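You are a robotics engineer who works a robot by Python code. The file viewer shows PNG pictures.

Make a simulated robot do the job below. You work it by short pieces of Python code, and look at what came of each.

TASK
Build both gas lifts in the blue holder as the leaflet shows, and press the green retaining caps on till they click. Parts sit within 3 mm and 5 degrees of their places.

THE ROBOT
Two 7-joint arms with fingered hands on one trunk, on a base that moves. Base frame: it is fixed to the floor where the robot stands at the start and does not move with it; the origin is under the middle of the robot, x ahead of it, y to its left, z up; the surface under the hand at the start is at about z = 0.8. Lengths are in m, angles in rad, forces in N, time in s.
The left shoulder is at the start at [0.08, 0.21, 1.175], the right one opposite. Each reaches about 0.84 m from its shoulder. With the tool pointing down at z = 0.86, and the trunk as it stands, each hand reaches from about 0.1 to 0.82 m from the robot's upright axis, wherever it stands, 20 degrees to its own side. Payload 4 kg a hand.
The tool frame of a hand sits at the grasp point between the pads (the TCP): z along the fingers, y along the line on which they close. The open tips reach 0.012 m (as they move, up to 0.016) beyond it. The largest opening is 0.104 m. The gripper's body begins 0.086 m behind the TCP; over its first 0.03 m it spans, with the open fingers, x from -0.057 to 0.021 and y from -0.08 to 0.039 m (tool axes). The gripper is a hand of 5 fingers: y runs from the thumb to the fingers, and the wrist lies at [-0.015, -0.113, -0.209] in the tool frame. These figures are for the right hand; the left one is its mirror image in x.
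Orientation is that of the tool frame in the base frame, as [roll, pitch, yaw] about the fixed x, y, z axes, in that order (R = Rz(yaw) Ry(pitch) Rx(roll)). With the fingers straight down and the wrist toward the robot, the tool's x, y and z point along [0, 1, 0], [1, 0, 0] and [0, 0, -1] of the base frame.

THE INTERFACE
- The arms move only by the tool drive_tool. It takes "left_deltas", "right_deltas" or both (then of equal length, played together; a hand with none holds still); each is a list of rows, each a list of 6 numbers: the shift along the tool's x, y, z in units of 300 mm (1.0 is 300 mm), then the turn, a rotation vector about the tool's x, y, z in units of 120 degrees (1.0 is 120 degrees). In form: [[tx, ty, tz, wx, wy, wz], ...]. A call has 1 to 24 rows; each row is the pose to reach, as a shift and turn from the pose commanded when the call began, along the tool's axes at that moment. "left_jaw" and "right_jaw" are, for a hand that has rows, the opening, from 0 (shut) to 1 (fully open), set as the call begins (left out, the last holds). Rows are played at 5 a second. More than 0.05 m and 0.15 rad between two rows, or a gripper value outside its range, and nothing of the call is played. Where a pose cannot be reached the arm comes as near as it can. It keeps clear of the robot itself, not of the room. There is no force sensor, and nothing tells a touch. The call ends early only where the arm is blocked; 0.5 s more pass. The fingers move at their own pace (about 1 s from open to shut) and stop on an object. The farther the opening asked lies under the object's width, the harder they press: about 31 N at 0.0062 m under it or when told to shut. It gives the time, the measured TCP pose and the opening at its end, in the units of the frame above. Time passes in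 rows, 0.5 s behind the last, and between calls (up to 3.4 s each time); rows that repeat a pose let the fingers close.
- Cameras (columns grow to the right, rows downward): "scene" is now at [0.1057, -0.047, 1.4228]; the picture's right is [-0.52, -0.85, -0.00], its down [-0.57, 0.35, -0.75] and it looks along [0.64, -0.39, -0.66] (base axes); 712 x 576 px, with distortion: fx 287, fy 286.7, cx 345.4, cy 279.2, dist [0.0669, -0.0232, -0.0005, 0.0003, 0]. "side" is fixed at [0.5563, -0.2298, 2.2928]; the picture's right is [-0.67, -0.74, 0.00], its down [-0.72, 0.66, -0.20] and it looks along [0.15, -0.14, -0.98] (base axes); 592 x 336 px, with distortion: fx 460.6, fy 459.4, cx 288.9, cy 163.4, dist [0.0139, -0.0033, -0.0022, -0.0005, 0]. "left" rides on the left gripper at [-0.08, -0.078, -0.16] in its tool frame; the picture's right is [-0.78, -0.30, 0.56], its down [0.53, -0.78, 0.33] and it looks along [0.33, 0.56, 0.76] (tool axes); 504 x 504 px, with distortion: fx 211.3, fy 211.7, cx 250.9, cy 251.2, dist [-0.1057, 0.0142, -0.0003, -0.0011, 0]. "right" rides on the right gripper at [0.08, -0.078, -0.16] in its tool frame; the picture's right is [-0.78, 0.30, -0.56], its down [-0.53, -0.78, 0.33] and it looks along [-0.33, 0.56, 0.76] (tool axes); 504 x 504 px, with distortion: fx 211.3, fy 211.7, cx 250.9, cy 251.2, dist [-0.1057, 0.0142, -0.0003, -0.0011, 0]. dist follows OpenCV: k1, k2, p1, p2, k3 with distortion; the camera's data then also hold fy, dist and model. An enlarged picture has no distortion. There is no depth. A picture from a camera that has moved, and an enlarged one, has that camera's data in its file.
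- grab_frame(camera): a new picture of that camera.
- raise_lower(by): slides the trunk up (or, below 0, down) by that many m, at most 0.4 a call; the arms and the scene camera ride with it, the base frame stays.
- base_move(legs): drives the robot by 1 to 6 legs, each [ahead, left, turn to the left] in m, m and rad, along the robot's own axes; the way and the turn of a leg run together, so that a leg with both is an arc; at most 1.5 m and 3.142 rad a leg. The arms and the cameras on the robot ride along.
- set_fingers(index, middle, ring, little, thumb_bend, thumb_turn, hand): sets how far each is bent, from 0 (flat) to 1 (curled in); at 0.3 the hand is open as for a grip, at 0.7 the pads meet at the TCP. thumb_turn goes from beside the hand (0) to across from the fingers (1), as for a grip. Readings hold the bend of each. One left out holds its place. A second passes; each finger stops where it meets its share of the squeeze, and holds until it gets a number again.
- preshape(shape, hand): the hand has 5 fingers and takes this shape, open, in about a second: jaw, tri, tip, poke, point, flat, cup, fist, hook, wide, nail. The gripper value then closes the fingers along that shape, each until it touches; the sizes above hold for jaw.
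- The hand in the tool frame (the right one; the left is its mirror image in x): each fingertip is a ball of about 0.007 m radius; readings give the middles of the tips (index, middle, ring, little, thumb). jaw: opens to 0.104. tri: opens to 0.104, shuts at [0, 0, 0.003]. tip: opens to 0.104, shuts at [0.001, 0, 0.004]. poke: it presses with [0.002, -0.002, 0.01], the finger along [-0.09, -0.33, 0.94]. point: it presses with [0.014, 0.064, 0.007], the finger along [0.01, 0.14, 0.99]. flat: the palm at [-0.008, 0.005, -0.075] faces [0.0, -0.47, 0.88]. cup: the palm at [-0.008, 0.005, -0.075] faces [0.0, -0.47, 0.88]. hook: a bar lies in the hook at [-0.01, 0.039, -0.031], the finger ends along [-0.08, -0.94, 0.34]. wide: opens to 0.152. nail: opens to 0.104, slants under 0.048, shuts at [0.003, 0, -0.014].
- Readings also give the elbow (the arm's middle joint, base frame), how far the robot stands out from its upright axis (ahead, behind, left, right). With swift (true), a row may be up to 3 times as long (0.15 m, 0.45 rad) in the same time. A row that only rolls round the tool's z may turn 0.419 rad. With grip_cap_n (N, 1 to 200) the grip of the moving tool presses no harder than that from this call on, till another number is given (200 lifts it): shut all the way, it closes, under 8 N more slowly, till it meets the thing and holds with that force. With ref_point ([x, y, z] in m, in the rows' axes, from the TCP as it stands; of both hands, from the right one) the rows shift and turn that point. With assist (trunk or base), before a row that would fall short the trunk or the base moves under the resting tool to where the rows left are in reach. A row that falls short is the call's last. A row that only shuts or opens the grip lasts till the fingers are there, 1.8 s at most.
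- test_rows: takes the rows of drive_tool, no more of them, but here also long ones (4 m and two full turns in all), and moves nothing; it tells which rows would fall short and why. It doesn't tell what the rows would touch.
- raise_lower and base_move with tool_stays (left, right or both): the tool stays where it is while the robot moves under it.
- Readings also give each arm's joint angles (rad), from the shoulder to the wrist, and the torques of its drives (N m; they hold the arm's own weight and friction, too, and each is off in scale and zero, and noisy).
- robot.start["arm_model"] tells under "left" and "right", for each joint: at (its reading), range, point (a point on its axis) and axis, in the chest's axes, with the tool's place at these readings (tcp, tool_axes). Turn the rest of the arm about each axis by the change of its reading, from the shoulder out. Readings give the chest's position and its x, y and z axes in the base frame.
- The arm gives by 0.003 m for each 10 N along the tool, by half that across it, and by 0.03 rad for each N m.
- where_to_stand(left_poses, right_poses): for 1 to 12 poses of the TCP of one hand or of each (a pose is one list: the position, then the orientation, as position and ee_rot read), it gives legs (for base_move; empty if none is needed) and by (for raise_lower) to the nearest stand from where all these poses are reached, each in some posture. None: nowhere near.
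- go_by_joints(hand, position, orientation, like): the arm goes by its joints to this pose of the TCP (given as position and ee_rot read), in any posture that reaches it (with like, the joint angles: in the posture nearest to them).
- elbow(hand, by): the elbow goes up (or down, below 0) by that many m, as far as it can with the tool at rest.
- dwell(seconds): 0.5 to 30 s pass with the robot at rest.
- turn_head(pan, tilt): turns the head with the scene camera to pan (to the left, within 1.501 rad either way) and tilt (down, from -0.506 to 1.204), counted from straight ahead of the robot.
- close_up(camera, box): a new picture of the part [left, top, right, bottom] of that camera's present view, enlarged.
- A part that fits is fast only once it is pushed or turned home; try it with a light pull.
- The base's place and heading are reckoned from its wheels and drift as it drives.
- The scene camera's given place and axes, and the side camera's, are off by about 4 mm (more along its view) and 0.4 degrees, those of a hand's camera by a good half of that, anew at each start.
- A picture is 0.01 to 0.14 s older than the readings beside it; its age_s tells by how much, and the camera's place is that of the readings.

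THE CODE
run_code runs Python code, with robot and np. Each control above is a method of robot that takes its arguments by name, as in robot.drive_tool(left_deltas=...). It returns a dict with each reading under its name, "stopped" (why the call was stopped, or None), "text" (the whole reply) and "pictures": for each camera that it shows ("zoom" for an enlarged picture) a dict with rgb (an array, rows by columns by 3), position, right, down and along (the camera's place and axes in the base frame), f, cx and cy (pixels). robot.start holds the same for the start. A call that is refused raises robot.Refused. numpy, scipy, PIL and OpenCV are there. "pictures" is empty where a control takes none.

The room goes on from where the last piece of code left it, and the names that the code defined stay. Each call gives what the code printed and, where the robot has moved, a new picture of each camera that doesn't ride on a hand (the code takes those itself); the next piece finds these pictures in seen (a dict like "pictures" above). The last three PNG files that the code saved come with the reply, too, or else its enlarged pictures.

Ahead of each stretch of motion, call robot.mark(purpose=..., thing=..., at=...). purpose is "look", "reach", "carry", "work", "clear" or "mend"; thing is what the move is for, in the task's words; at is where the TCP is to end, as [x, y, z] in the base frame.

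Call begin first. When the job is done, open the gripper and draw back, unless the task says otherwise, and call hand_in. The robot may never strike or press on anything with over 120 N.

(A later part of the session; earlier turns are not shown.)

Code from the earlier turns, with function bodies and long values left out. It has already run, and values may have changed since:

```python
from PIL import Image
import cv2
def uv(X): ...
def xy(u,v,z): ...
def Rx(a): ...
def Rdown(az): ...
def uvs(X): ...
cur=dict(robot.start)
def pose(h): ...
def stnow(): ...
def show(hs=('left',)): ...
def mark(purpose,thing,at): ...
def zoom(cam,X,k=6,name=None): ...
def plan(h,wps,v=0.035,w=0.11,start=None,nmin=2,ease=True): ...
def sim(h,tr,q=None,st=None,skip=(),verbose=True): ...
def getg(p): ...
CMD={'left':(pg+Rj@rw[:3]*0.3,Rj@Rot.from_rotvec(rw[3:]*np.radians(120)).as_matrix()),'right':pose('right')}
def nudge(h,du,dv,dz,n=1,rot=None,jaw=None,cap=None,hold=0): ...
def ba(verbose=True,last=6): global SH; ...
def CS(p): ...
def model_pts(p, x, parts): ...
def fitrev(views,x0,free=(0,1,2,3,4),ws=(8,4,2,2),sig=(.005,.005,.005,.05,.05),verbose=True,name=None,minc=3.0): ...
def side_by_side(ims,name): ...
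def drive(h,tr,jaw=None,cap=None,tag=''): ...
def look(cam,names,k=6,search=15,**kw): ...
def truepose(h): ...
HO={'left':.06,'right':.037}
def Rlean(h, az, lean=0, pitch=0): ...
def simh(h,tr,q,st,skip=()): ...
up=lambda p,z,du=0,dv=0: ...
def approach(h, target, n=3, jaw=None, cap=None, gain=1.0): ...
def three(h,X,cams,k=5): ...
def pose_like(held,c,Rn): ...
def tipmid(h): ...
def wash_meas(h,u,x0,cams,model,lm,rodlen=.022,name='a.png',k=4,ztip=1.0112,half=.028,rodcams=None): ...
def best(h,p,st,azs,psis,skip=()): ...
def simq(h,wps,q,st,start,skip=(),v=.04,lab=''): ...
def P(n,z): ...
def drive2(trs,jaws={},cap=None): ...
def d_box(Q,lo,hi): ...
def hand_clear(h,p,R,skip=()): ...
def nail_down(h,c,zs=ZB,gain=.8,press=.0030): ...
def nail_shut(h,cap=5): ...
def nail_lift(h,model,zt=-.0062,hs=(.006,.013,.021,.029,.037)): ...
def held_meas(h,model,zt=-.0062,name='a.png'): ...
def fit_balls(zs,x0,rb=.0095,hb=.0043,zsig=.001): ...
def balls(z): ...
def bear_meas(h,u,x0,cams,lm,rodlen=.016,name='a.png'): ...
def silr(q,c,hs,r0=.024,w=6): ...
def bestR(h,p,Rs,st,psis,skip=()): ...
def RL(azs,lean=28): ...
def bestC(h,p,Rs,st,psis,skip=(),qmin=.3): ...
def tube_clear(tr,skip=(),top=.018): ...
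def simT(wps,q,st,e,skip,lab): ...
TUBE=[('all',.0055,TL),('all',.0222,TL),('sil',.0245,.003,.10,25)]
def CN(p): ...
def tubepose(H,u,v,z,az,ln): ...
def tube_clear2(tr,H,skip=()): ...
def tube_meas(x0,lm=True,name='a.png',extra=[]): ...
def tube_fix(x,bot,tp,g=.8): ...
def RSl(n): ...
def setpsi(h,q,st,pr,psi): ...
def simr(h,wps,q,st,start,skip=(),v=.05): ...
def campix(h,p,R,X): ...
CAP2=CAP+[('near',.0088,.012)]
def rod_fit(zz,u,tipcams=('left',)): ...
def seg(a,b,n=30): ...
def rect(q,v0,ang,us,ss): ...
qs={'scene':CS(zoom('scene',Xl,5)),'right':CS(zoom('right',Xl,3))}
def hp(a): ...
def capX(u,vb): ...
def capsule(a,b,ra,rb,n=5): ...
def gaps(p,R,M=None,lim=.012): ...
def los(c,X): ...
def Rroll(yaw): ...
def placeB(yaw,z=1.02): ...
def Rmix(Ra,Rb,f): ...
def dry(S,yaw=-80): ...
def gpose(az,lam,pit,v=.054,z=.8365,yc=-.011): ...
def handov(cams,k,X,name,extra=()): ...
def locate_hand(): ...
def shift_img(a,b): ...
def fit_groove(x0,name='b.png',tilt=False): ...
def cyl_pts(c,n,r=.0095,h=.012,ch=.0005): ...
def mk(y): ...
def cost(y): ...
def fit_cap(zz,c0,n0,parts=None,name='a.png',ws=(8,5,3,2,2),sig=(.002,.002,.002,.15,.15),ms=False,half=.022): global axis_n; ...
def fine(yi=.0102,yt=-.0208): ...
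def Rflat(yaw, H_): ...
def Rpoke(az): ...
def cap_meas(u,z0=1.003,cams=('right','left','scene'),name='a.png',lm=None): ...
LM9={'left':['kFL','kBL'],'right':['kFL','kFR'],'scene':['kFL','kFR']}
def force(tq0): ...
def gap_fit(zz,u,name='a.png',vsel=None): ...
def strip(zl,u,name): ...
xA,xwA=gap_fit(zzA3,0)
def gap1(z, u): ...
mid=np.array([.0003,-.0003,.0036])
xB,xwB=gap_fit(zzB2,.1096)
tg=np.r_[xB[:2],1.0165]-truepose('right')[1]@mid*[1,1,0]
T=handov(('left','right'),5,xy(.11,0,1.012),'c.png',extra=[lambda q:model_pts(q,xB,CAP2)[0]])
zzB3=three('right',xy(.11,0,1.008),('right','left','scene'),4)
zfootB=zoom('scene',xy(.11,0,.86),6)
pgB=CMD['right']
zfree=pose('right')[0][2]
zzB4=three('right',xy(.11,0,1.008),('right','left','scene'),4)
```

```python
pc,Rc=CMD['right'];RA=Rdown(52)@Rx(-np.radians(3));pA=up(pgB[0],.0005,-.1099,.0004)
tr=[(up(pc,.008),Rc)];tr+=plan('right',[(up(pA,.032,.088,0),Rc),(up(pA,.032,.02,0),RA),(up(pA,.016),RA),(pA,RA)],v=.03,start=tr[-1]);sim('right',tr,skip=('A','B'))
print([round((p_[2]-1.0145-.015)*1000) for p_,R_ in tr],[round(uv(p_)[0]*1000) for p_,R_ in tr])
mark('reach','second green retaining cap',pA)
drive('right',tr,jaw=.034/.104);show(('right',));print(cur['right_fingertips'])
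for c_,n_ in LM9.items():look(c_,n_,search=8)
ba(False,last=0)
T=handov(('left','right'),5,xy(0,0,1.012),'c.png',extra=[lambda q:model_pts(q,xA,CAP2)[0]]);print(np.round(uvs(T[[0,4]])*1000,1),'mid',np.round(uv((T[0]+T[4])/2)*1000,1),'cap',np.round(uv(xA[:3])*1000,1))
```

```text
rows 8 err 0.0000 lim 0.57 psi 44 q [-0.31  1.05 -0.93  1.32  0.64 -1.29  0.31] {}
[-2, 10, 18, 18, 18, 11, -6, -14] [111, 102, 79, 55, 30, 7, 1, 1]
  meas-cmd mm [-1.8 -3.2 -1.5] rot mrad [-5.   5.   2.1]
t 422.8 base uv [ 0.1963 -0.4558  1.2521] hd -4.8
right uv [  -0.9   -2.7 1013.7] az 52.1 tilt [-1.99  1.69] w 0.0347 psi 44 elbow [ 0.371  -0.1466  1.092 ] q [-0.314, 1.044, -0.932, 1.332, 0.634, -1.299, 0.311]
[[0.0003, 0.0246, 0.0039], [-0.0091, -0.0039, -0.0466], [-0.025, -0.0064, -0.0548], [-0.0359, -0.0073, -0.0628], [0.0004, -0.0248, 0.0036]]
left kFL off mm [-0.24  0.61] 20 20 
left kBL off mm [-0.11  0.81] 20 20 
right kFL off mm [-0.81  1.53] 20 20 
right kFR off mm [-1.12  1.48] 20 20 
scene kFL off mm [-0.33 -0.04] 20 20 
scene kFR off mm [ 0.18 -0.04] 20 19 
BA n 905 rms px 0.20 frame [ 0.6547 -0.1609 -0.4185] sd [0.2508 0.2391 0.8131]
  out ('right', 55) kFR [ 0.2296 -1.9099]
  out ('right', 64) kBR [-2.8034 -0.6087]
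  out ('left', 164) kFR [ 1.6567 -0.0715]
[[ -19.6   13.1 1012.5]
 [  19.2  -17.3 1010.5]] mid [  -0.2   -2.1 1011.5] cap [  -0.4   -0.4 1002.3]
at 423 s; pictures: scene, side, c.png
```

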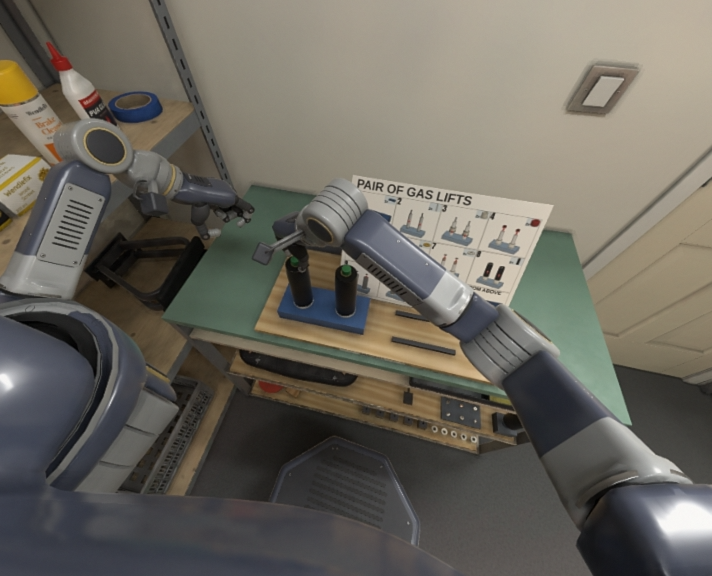

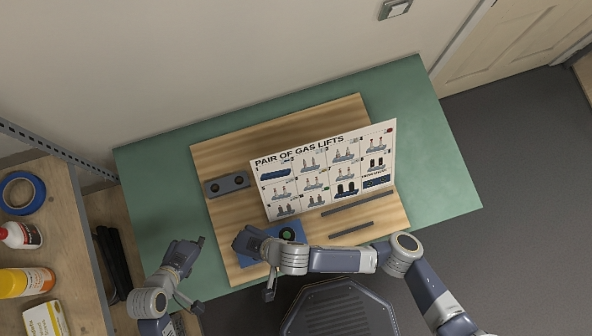

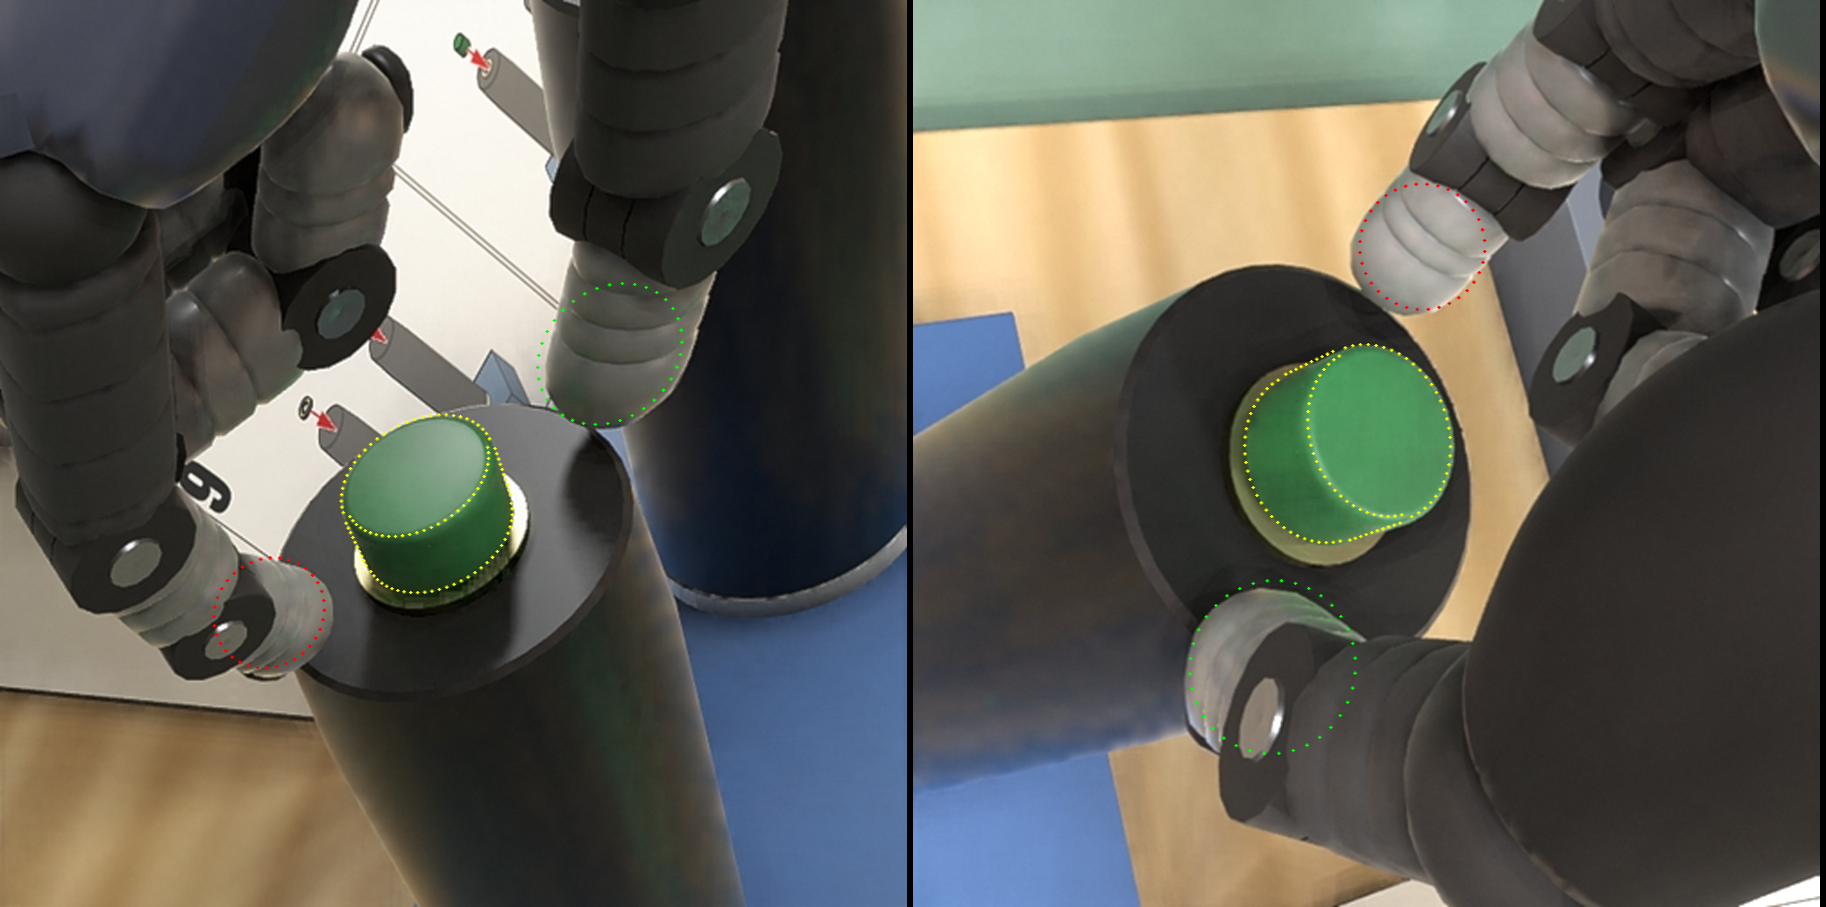

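```python
mark('work','second green retaining cap',pose('right')[0]+[0,0,.004])
nudge('right',0,.7,-.4,n=1,jaw=0,cap=8,hold=4);print(cur['right_fingertips'][0],cur['right_fingertips'][4],cur['right_grip_width'])
for c_,n_ in LM9.items():look(c_,n_,search=8)
ba(False,last=0)
zzA4=three('right',xy(0,0,1.008),('right','left'),4);zfree=pose('right')[0][2]
assert cur['right_grip_width']>.008
nudge('right',0,0,4,n=2);print(cur['right_fingertips'][0],cur['right_fingertips'][4],'rose',round((pose('right')[0][2]-zfree)*1000,1))
for c_,n_ in LM9.items():look(c_,n_,search=8)
ba(False,last=0)
zzA5=three('right',xy(0,0,1.008),('right','left'),4);strip([zzA5[0],zzA4[1],zzA5[1]],0,'a.png')
```

```text
meas-cmd mm [-0.7 -1.9 -0.4] rot mrad [-3.2  6.   2.1]
t 425.8 base uv [ 0.1963 -0.4558  1.2535] hd -4.8
right uv [   0.2   -0.7 1014.4] az 52.1 tilt [-2.06  1.6 ] w 0.0151 psi 44 elbow [ 0.3709 -0.1426  1.0915] q [-0.312, 1.045, -0.932, 1.328, 0.637, -1.299, 0.307]
[-0.0004, 0.0147, 0.0042] [0.0003, -0.0131, 0.0034] 0.0151
left kFL off mm [-0.13  0.53] 20 20 
left kBL off mm [-0.    0.76] 20 20 
right kFL off mm [-0.9   0.07] 20 19 
right kFR off mm [-0.79  0.13] 20 20 
scene kFL off mm [-0.22  0.12] 20 20 
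scene kFR off mm [0.29 0.08] 20 20 
BA n 911 rms px 0.20 frame [ 0.6547 -0.1608 -0.4185] sd [0.2501 0.2379 0.8122]
  out ('right', 55) kFR [ 0.2304 -1.9074]
  out ('right', 64) kBR [-2.8026 -0.6076]
  out ('left', 164) kFR [ 1.6577 -0.0745]
  meas-cmd mm [-0.8 -2.2  2.2] rot mrad [-0.8 -0.7  3.1]
t 426.7 base uv [ 0.1963 -0.4558  1.2536] hd -4.8
right uv [   0.1   -1.1 1021. ] az 52.2 tilt [-2.34  1.89] w 0.0147 psi 44 elbow [ 0.3678 -0.1434  1.0944] q [-0.314, 1.054, -0.925, 1.333, 0.641, -1.306, 0.309]
[-0.0004, 0.0142, 0.0022] [0.001, -0.0137, 0.0029] rose 6.6
left kFL off mm [0.85 1.45] 20 20 
left kBL off mm [0.95 2.13] 20 20 
right kFL off mm [-0.96  0.37] 20 19 
right kFR off mm [-1.26  0.21] 20 20 
scene kFL off mm [-0.23  0.02] 20 20 
scene kFR off mm [0.31 0.02] 20 18 
BA n 917 rms px 0.20 frame [ 0.6548 -0.1609 -0.4185] sd [0.2493 0.2368 0.8113]
  out ('right', 55) kFR [ 0.2305 -1.9071]
  out ('right', 64) kBR [-2.8043 -0.6079]
  out ('left', 164) kFR [ 1.6578 -0.0766]
at 427 s; pictures: scene, side, a.png
```

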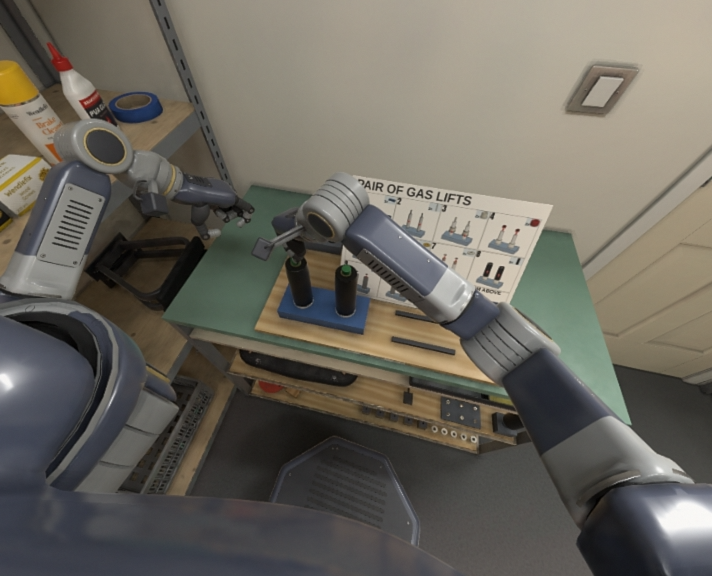

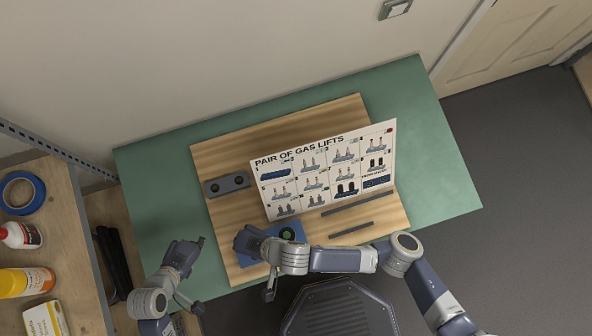

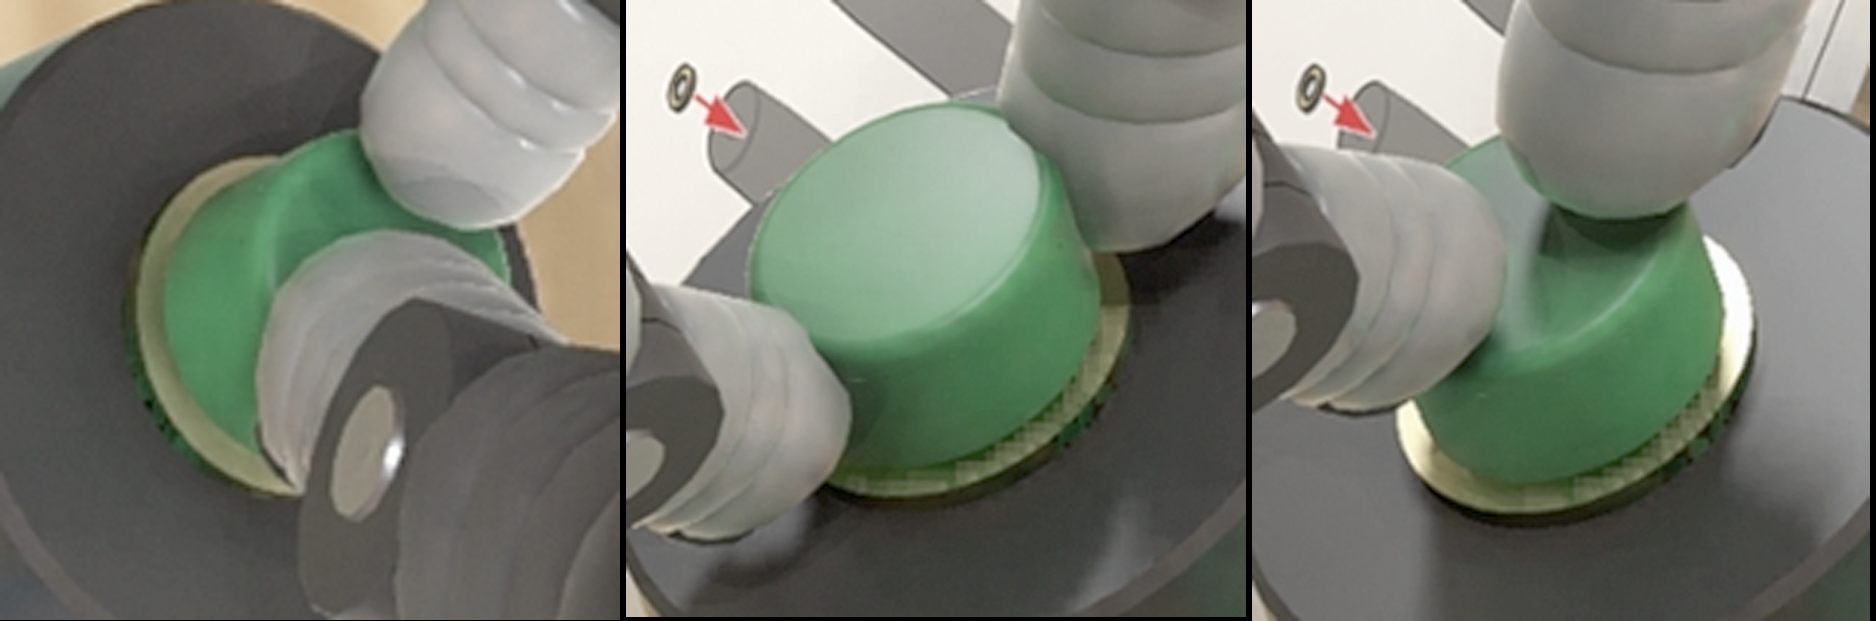

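```python
pc,Rc=CMD['right'];HO['right']=.07;HO['left']=.07
Rend=Rlean('right',57,0,18);pend=xy(.27,-.12,1.08)
trR=[(up(pc,.010),Rc)];trR+=plan('right',[(up(pc,.045,.015,-.012),Rc),(xy(.12,-.085,1.092),Rmix(Rc,Rend,.5)),(pend,Rend)],v=.04,start=trR[-1])
trL=plan('left',[(xy(-.175,-.02,1.065),Rlean('left',-42,0,0))],v=.015,start=CMD['left'])
simh('right',trR[2:],sim('right',trR[:2],verbose=False),stnow());sim('left',trL);print(len(trR),len(trL))
mark('clear','green retaining caps',pend)
drive2({'right':trR,'left':trL},{'right':.7,'left':.7},cap=200)
LMF={'left':['kFL','kBL','kFR'],'right':['kFL','kFR','kBR'],'scene':['kFL','kFR','kBL','rA']}
for c_,n_ in LMF.items():look(c_,n_,search=8)
ba(False,last=3)
zA=three('right',xy(0,0,1.008),('right','left','scene'),6);xA,xwA=gap_fit(zA,0,'a.png')
zB=three('right',xy(.11,0,1.008),('right','left','scene'),6);xB,xwB=gap_fit(zB,.1096,'b.png')
print(TUBE)
```

```text
rows 9 err 0.0000 lim 0.21 psi 20 q [ 0.72  0.48 -0.83  2.36  1.03 -1.66 -0.21] {'B': 0.057, 'A': 0.064, 'body': 0.041}
      hand {}
rows 6 err 0.0000 lim 0.33 psi 50 q [ 1.54  1.11 -1.02  1.69  1.53 -1.62 -0.64] {'shelf': 0.05}
11 6
right meas-cmd [-0.3  1.7  0.4]
left meas-cmd [-2.8 -2.   1.5]
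t 429.8 base uv [ 0.1963 -0.4558  1.2534] hd -4.8
right uv [ 269.7 -118.3 1080.4] az 57.0 tilt [-14.92   9.48] w 0.074 psi 20 elbow [ 0.5186 -0.3191  0.981 ] q [0.737, 0.49, -0.834, 2.349, 1.051, -1.656, -0.216]
left uv [-177.8  -22.  1066.5] az -41.7 tilt [-0.31  0.08] w 0.0713 psi 49 elbow [-0.2707 -0.3499  1.11  ] q [1.55, 1.1, -1.004, 1.702, 1.524, -1.632, -0.635]
left kFL off mm [-0.62  0.46] 20 20 
left kBL off mm [-0.67  0.47] 20 20 
left kFR off mm [-0.69  0.52] 18 20 
right kFL off mm [ 0.88 -0.07] 18 20 
right kFR off mm [ 0.37 -0.31] 20 20 
right kBR off mm [0.89 2.44] 13 16 
scene kFL off mm [-0.26  0.03] 20 20 
scene kFR off mm [0.15 0.  ] 20 20 
scene kBL no edges
scene rA off mm [0.01 0.36] d 29.09 inl 1.00 
BA n 926 rms px 0.22 frame [ 0.6548 -0.1609 -0.4186] sd [0.2488 0.2363 0.8098]
('right', 203) true-given (tool axes) [-0.8  2.9 -0.3] true cam in read tool [  80.   -77.5 -160.2] rot [ 0.6 -0.3  0.3]
('scene', 203) [-0.02 -0.    0.26 -0.14 -0.05 -0.27]
('left', 203) true-given (tool axes) [ 2.1 -1.2 -0.3] true cam in read tool [ -79.1  -79.5 -159.7] rot [0.3 0.3 0. ]
  out ('right', 55) kFR [ 0.1248 -1.965 ]
  out ('right', 64) kBR [-2.2209 -0.5047]
  out ('left', 164) kFR [ 1.6584 -0.0776]
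  out ('right', 203) kBR [-4.281  -0.6906]
cap [  -0.29   -0.71 1002.47] inl 167 washer [ -0.14  -0.34 999.29] gap mm 1.18
cap [ 109.62   -0.72 1002.6 ] inl 153 washer [109.04  -0.56 999.41] gap mm 1.19
[('all', 0.0055, 0.1432), ('all', 0.0222, 0.1432), ('sil', 0.0245, 0.003, 0.1, 25)]
at 430 s; pictures: scene, side, a.png, b.png
```

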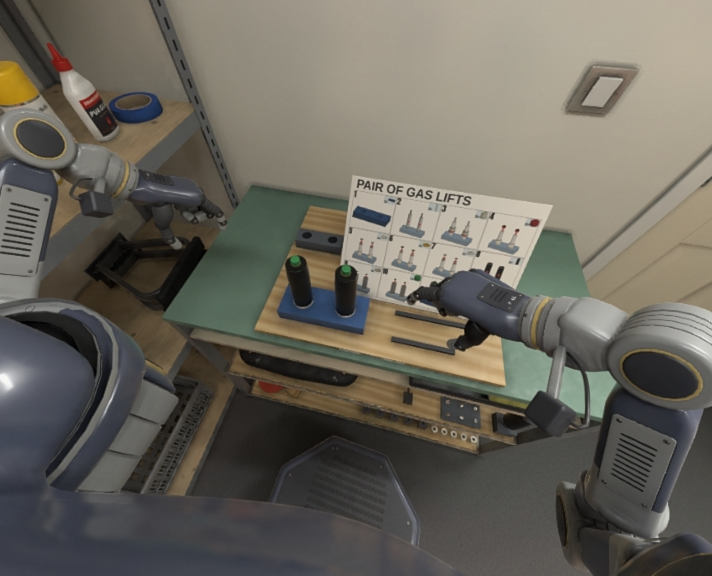

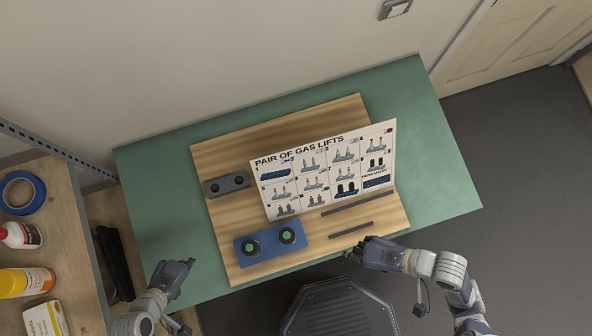

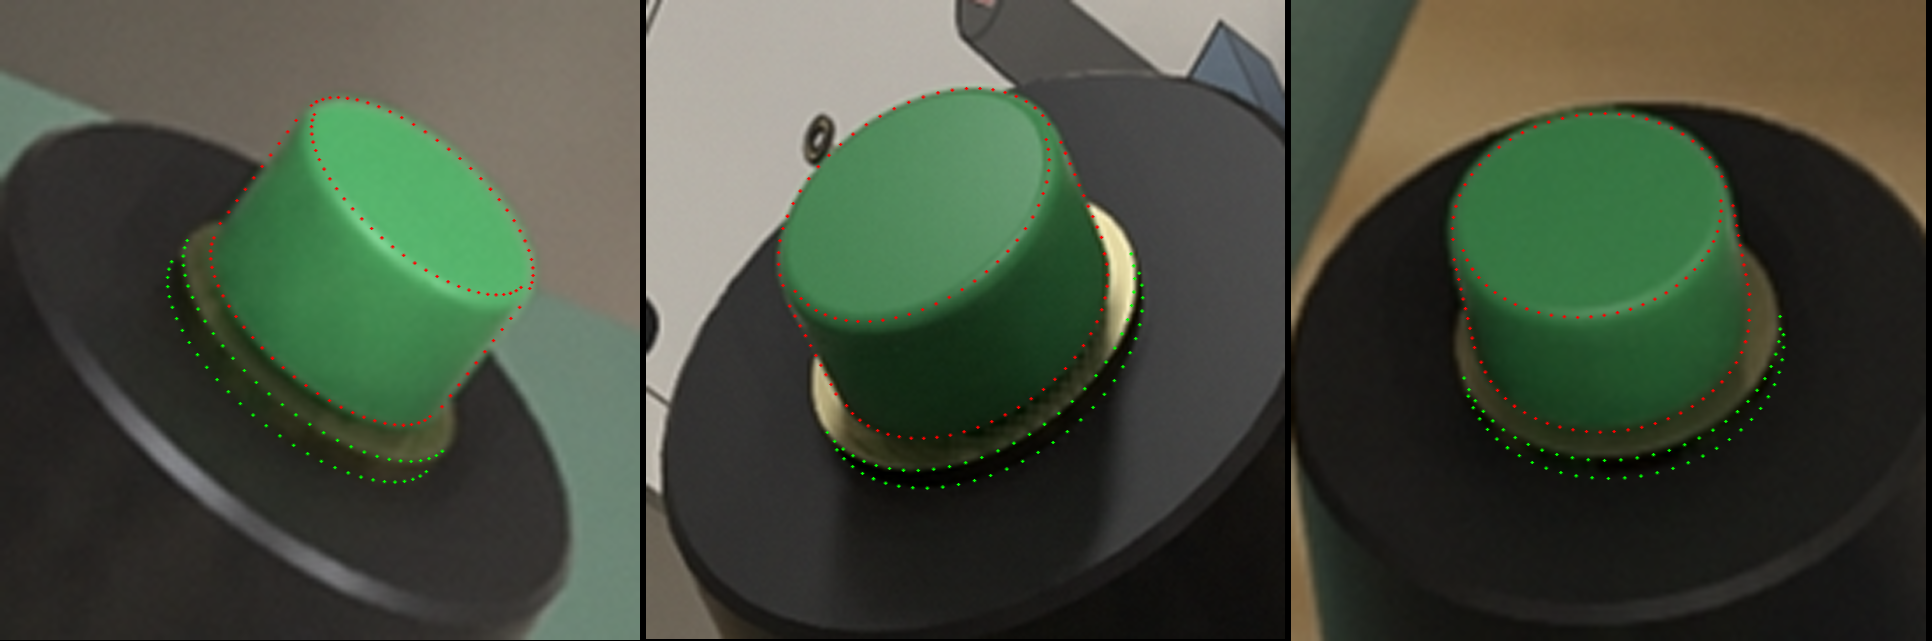

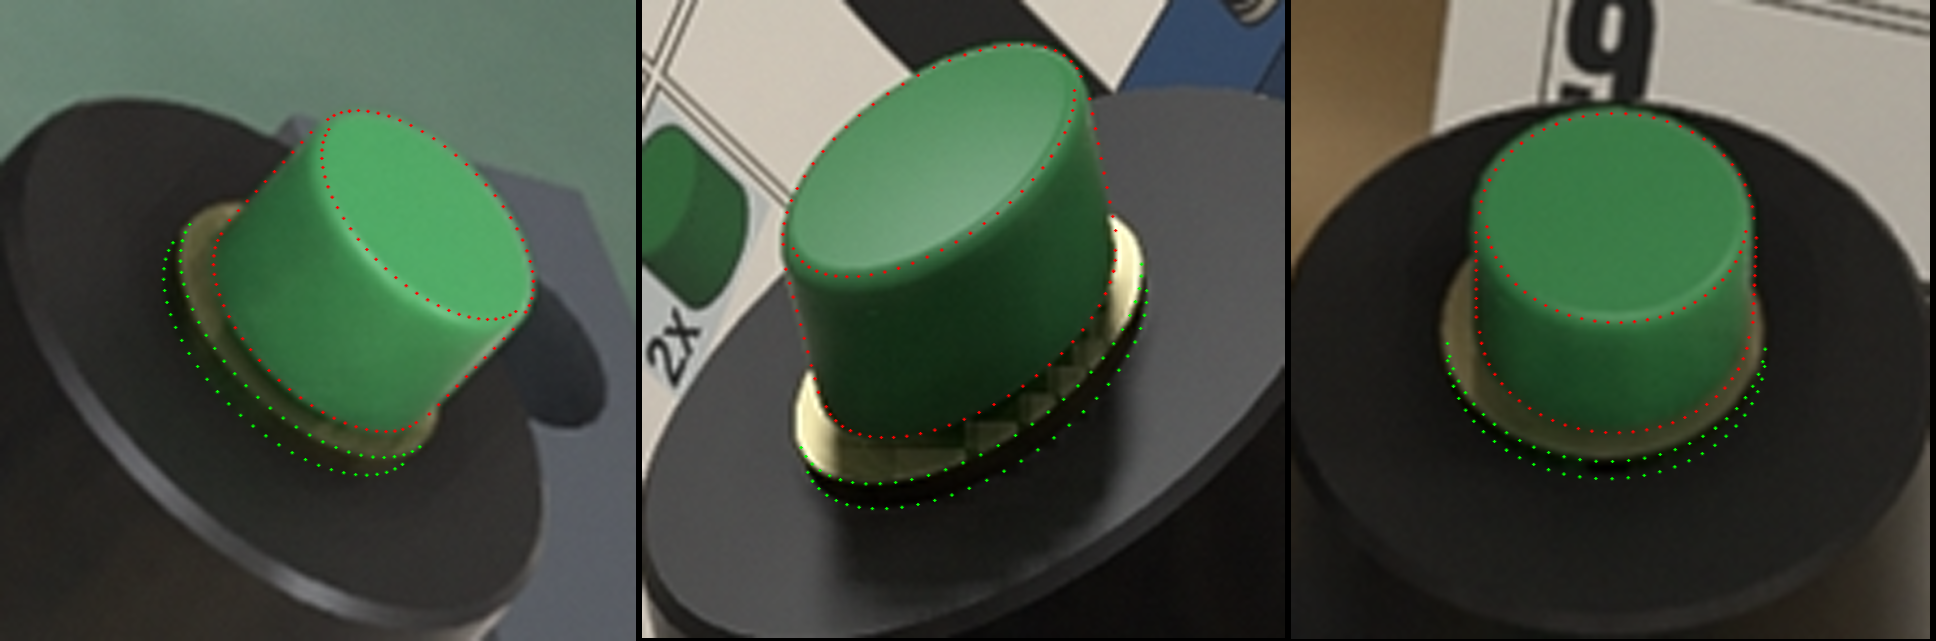

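```python
s0_=np.asarray(robot.start['pictures']['side']['rgb']);s1_=np.asarray(robot.grab_frame(camera='side')['pictures']['side']['rgb'])
Image.fromarray(cv2.resize(np.concatenate([s0_,s1_],0),None,fx=2.2,fy=2.2,interpolation=cv2.INTER_CUBIC)).save('a.png')
zs=[zoom('scene',xy(.055,0,.92),4.5),zoom('right',xy(.055,0,.92),2.4),zoom('right',xy(.33,.078,.865),6)]
side_by_side([z['rgb'] for z in zs],'b.png')
z=robot.close_up(camera='side',box=[264,180,363,236])['pictures']['zoom'];a=np.asarray(z['rgb'],float).mean(2);b=np.asarray(qs['side']['rgb'],float).mean(2)
for box in [(30,60,160,150),(230,110,380,190),(400,60,580,160)]:
    x0,y0,x1,y1=box;m=cv2.matchTemplate(a.astype('f4'),b[y0:y1,x0:x1].astype('f4'),cv2.TM_CCOEFF_NORMED);i=np.unravel_index(m.argmax(),m.shape);print(round(float(m.max()),2),'leaflet shift mm',round(np.hypot(i[1]-x0,i[0]-y0)*.52,1))
for u in (0,.1096):
    zz=[zoom('scene',xy(u,0,.92),5),zoom('left',xy(u,0,.92),3),zoom('right',xy(u,0,.92),3)];[getg(z) for z in zz]
    fitrev([(CS(z),[('sil',.0245,.003,.1,25),('all',.0222,.1432),('near',.0245,0)]) for z in zz],np.r_[xy(u,0,.999-.1432),0,0],ws=(5,3,2,2),sig=(.002,.002,.002,.02,.02))
```

```text
0.82 leaflet shift mm 10.7
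0.89 leaflet shift mm 7.9
0.88 leaflet shift mm 5.4
rev [ -0.53  -0.17 856.16] tilt deg [0.05 0.02] inl 307 of 420
rev [108.97  -0.9  856.52] tilt deg [ 0.07 -0.03] inl 281 of 420
at 430 s; pictures: a.png, b.png
```

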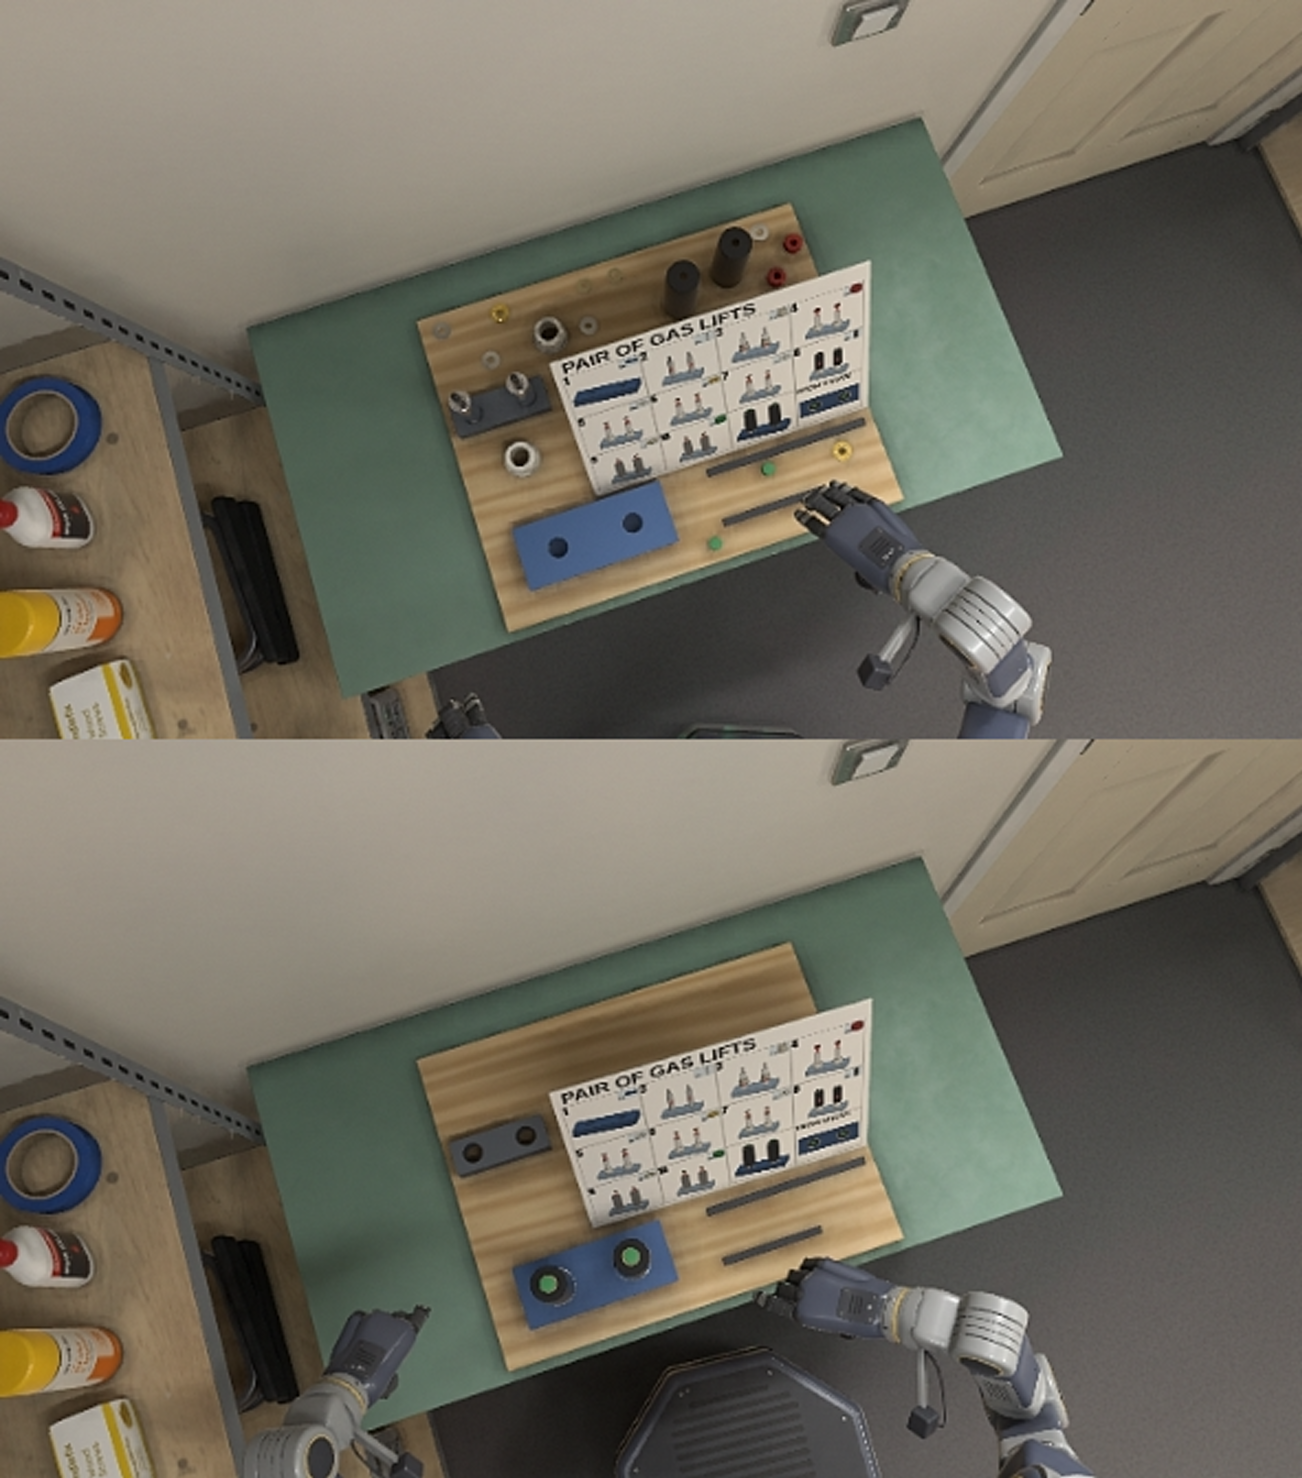

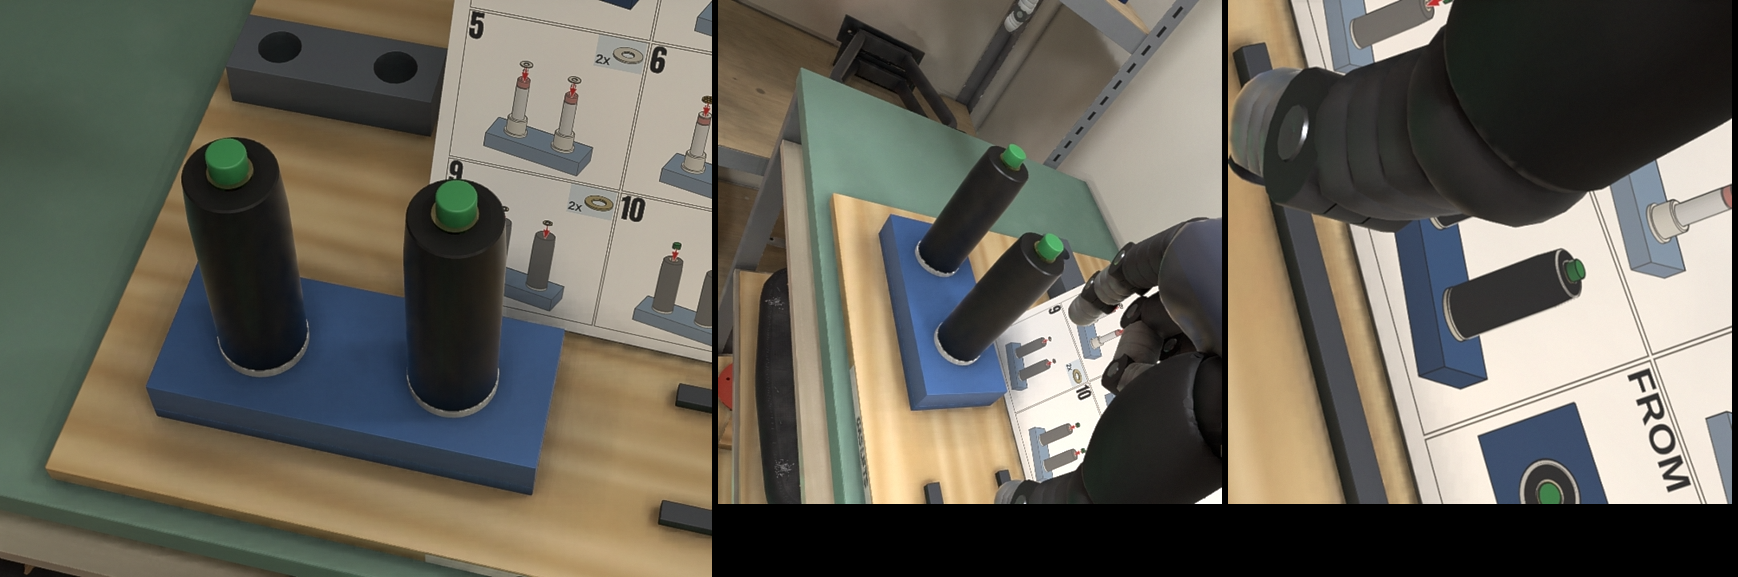

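Request:
hand_in()

```text
Handed in.
```

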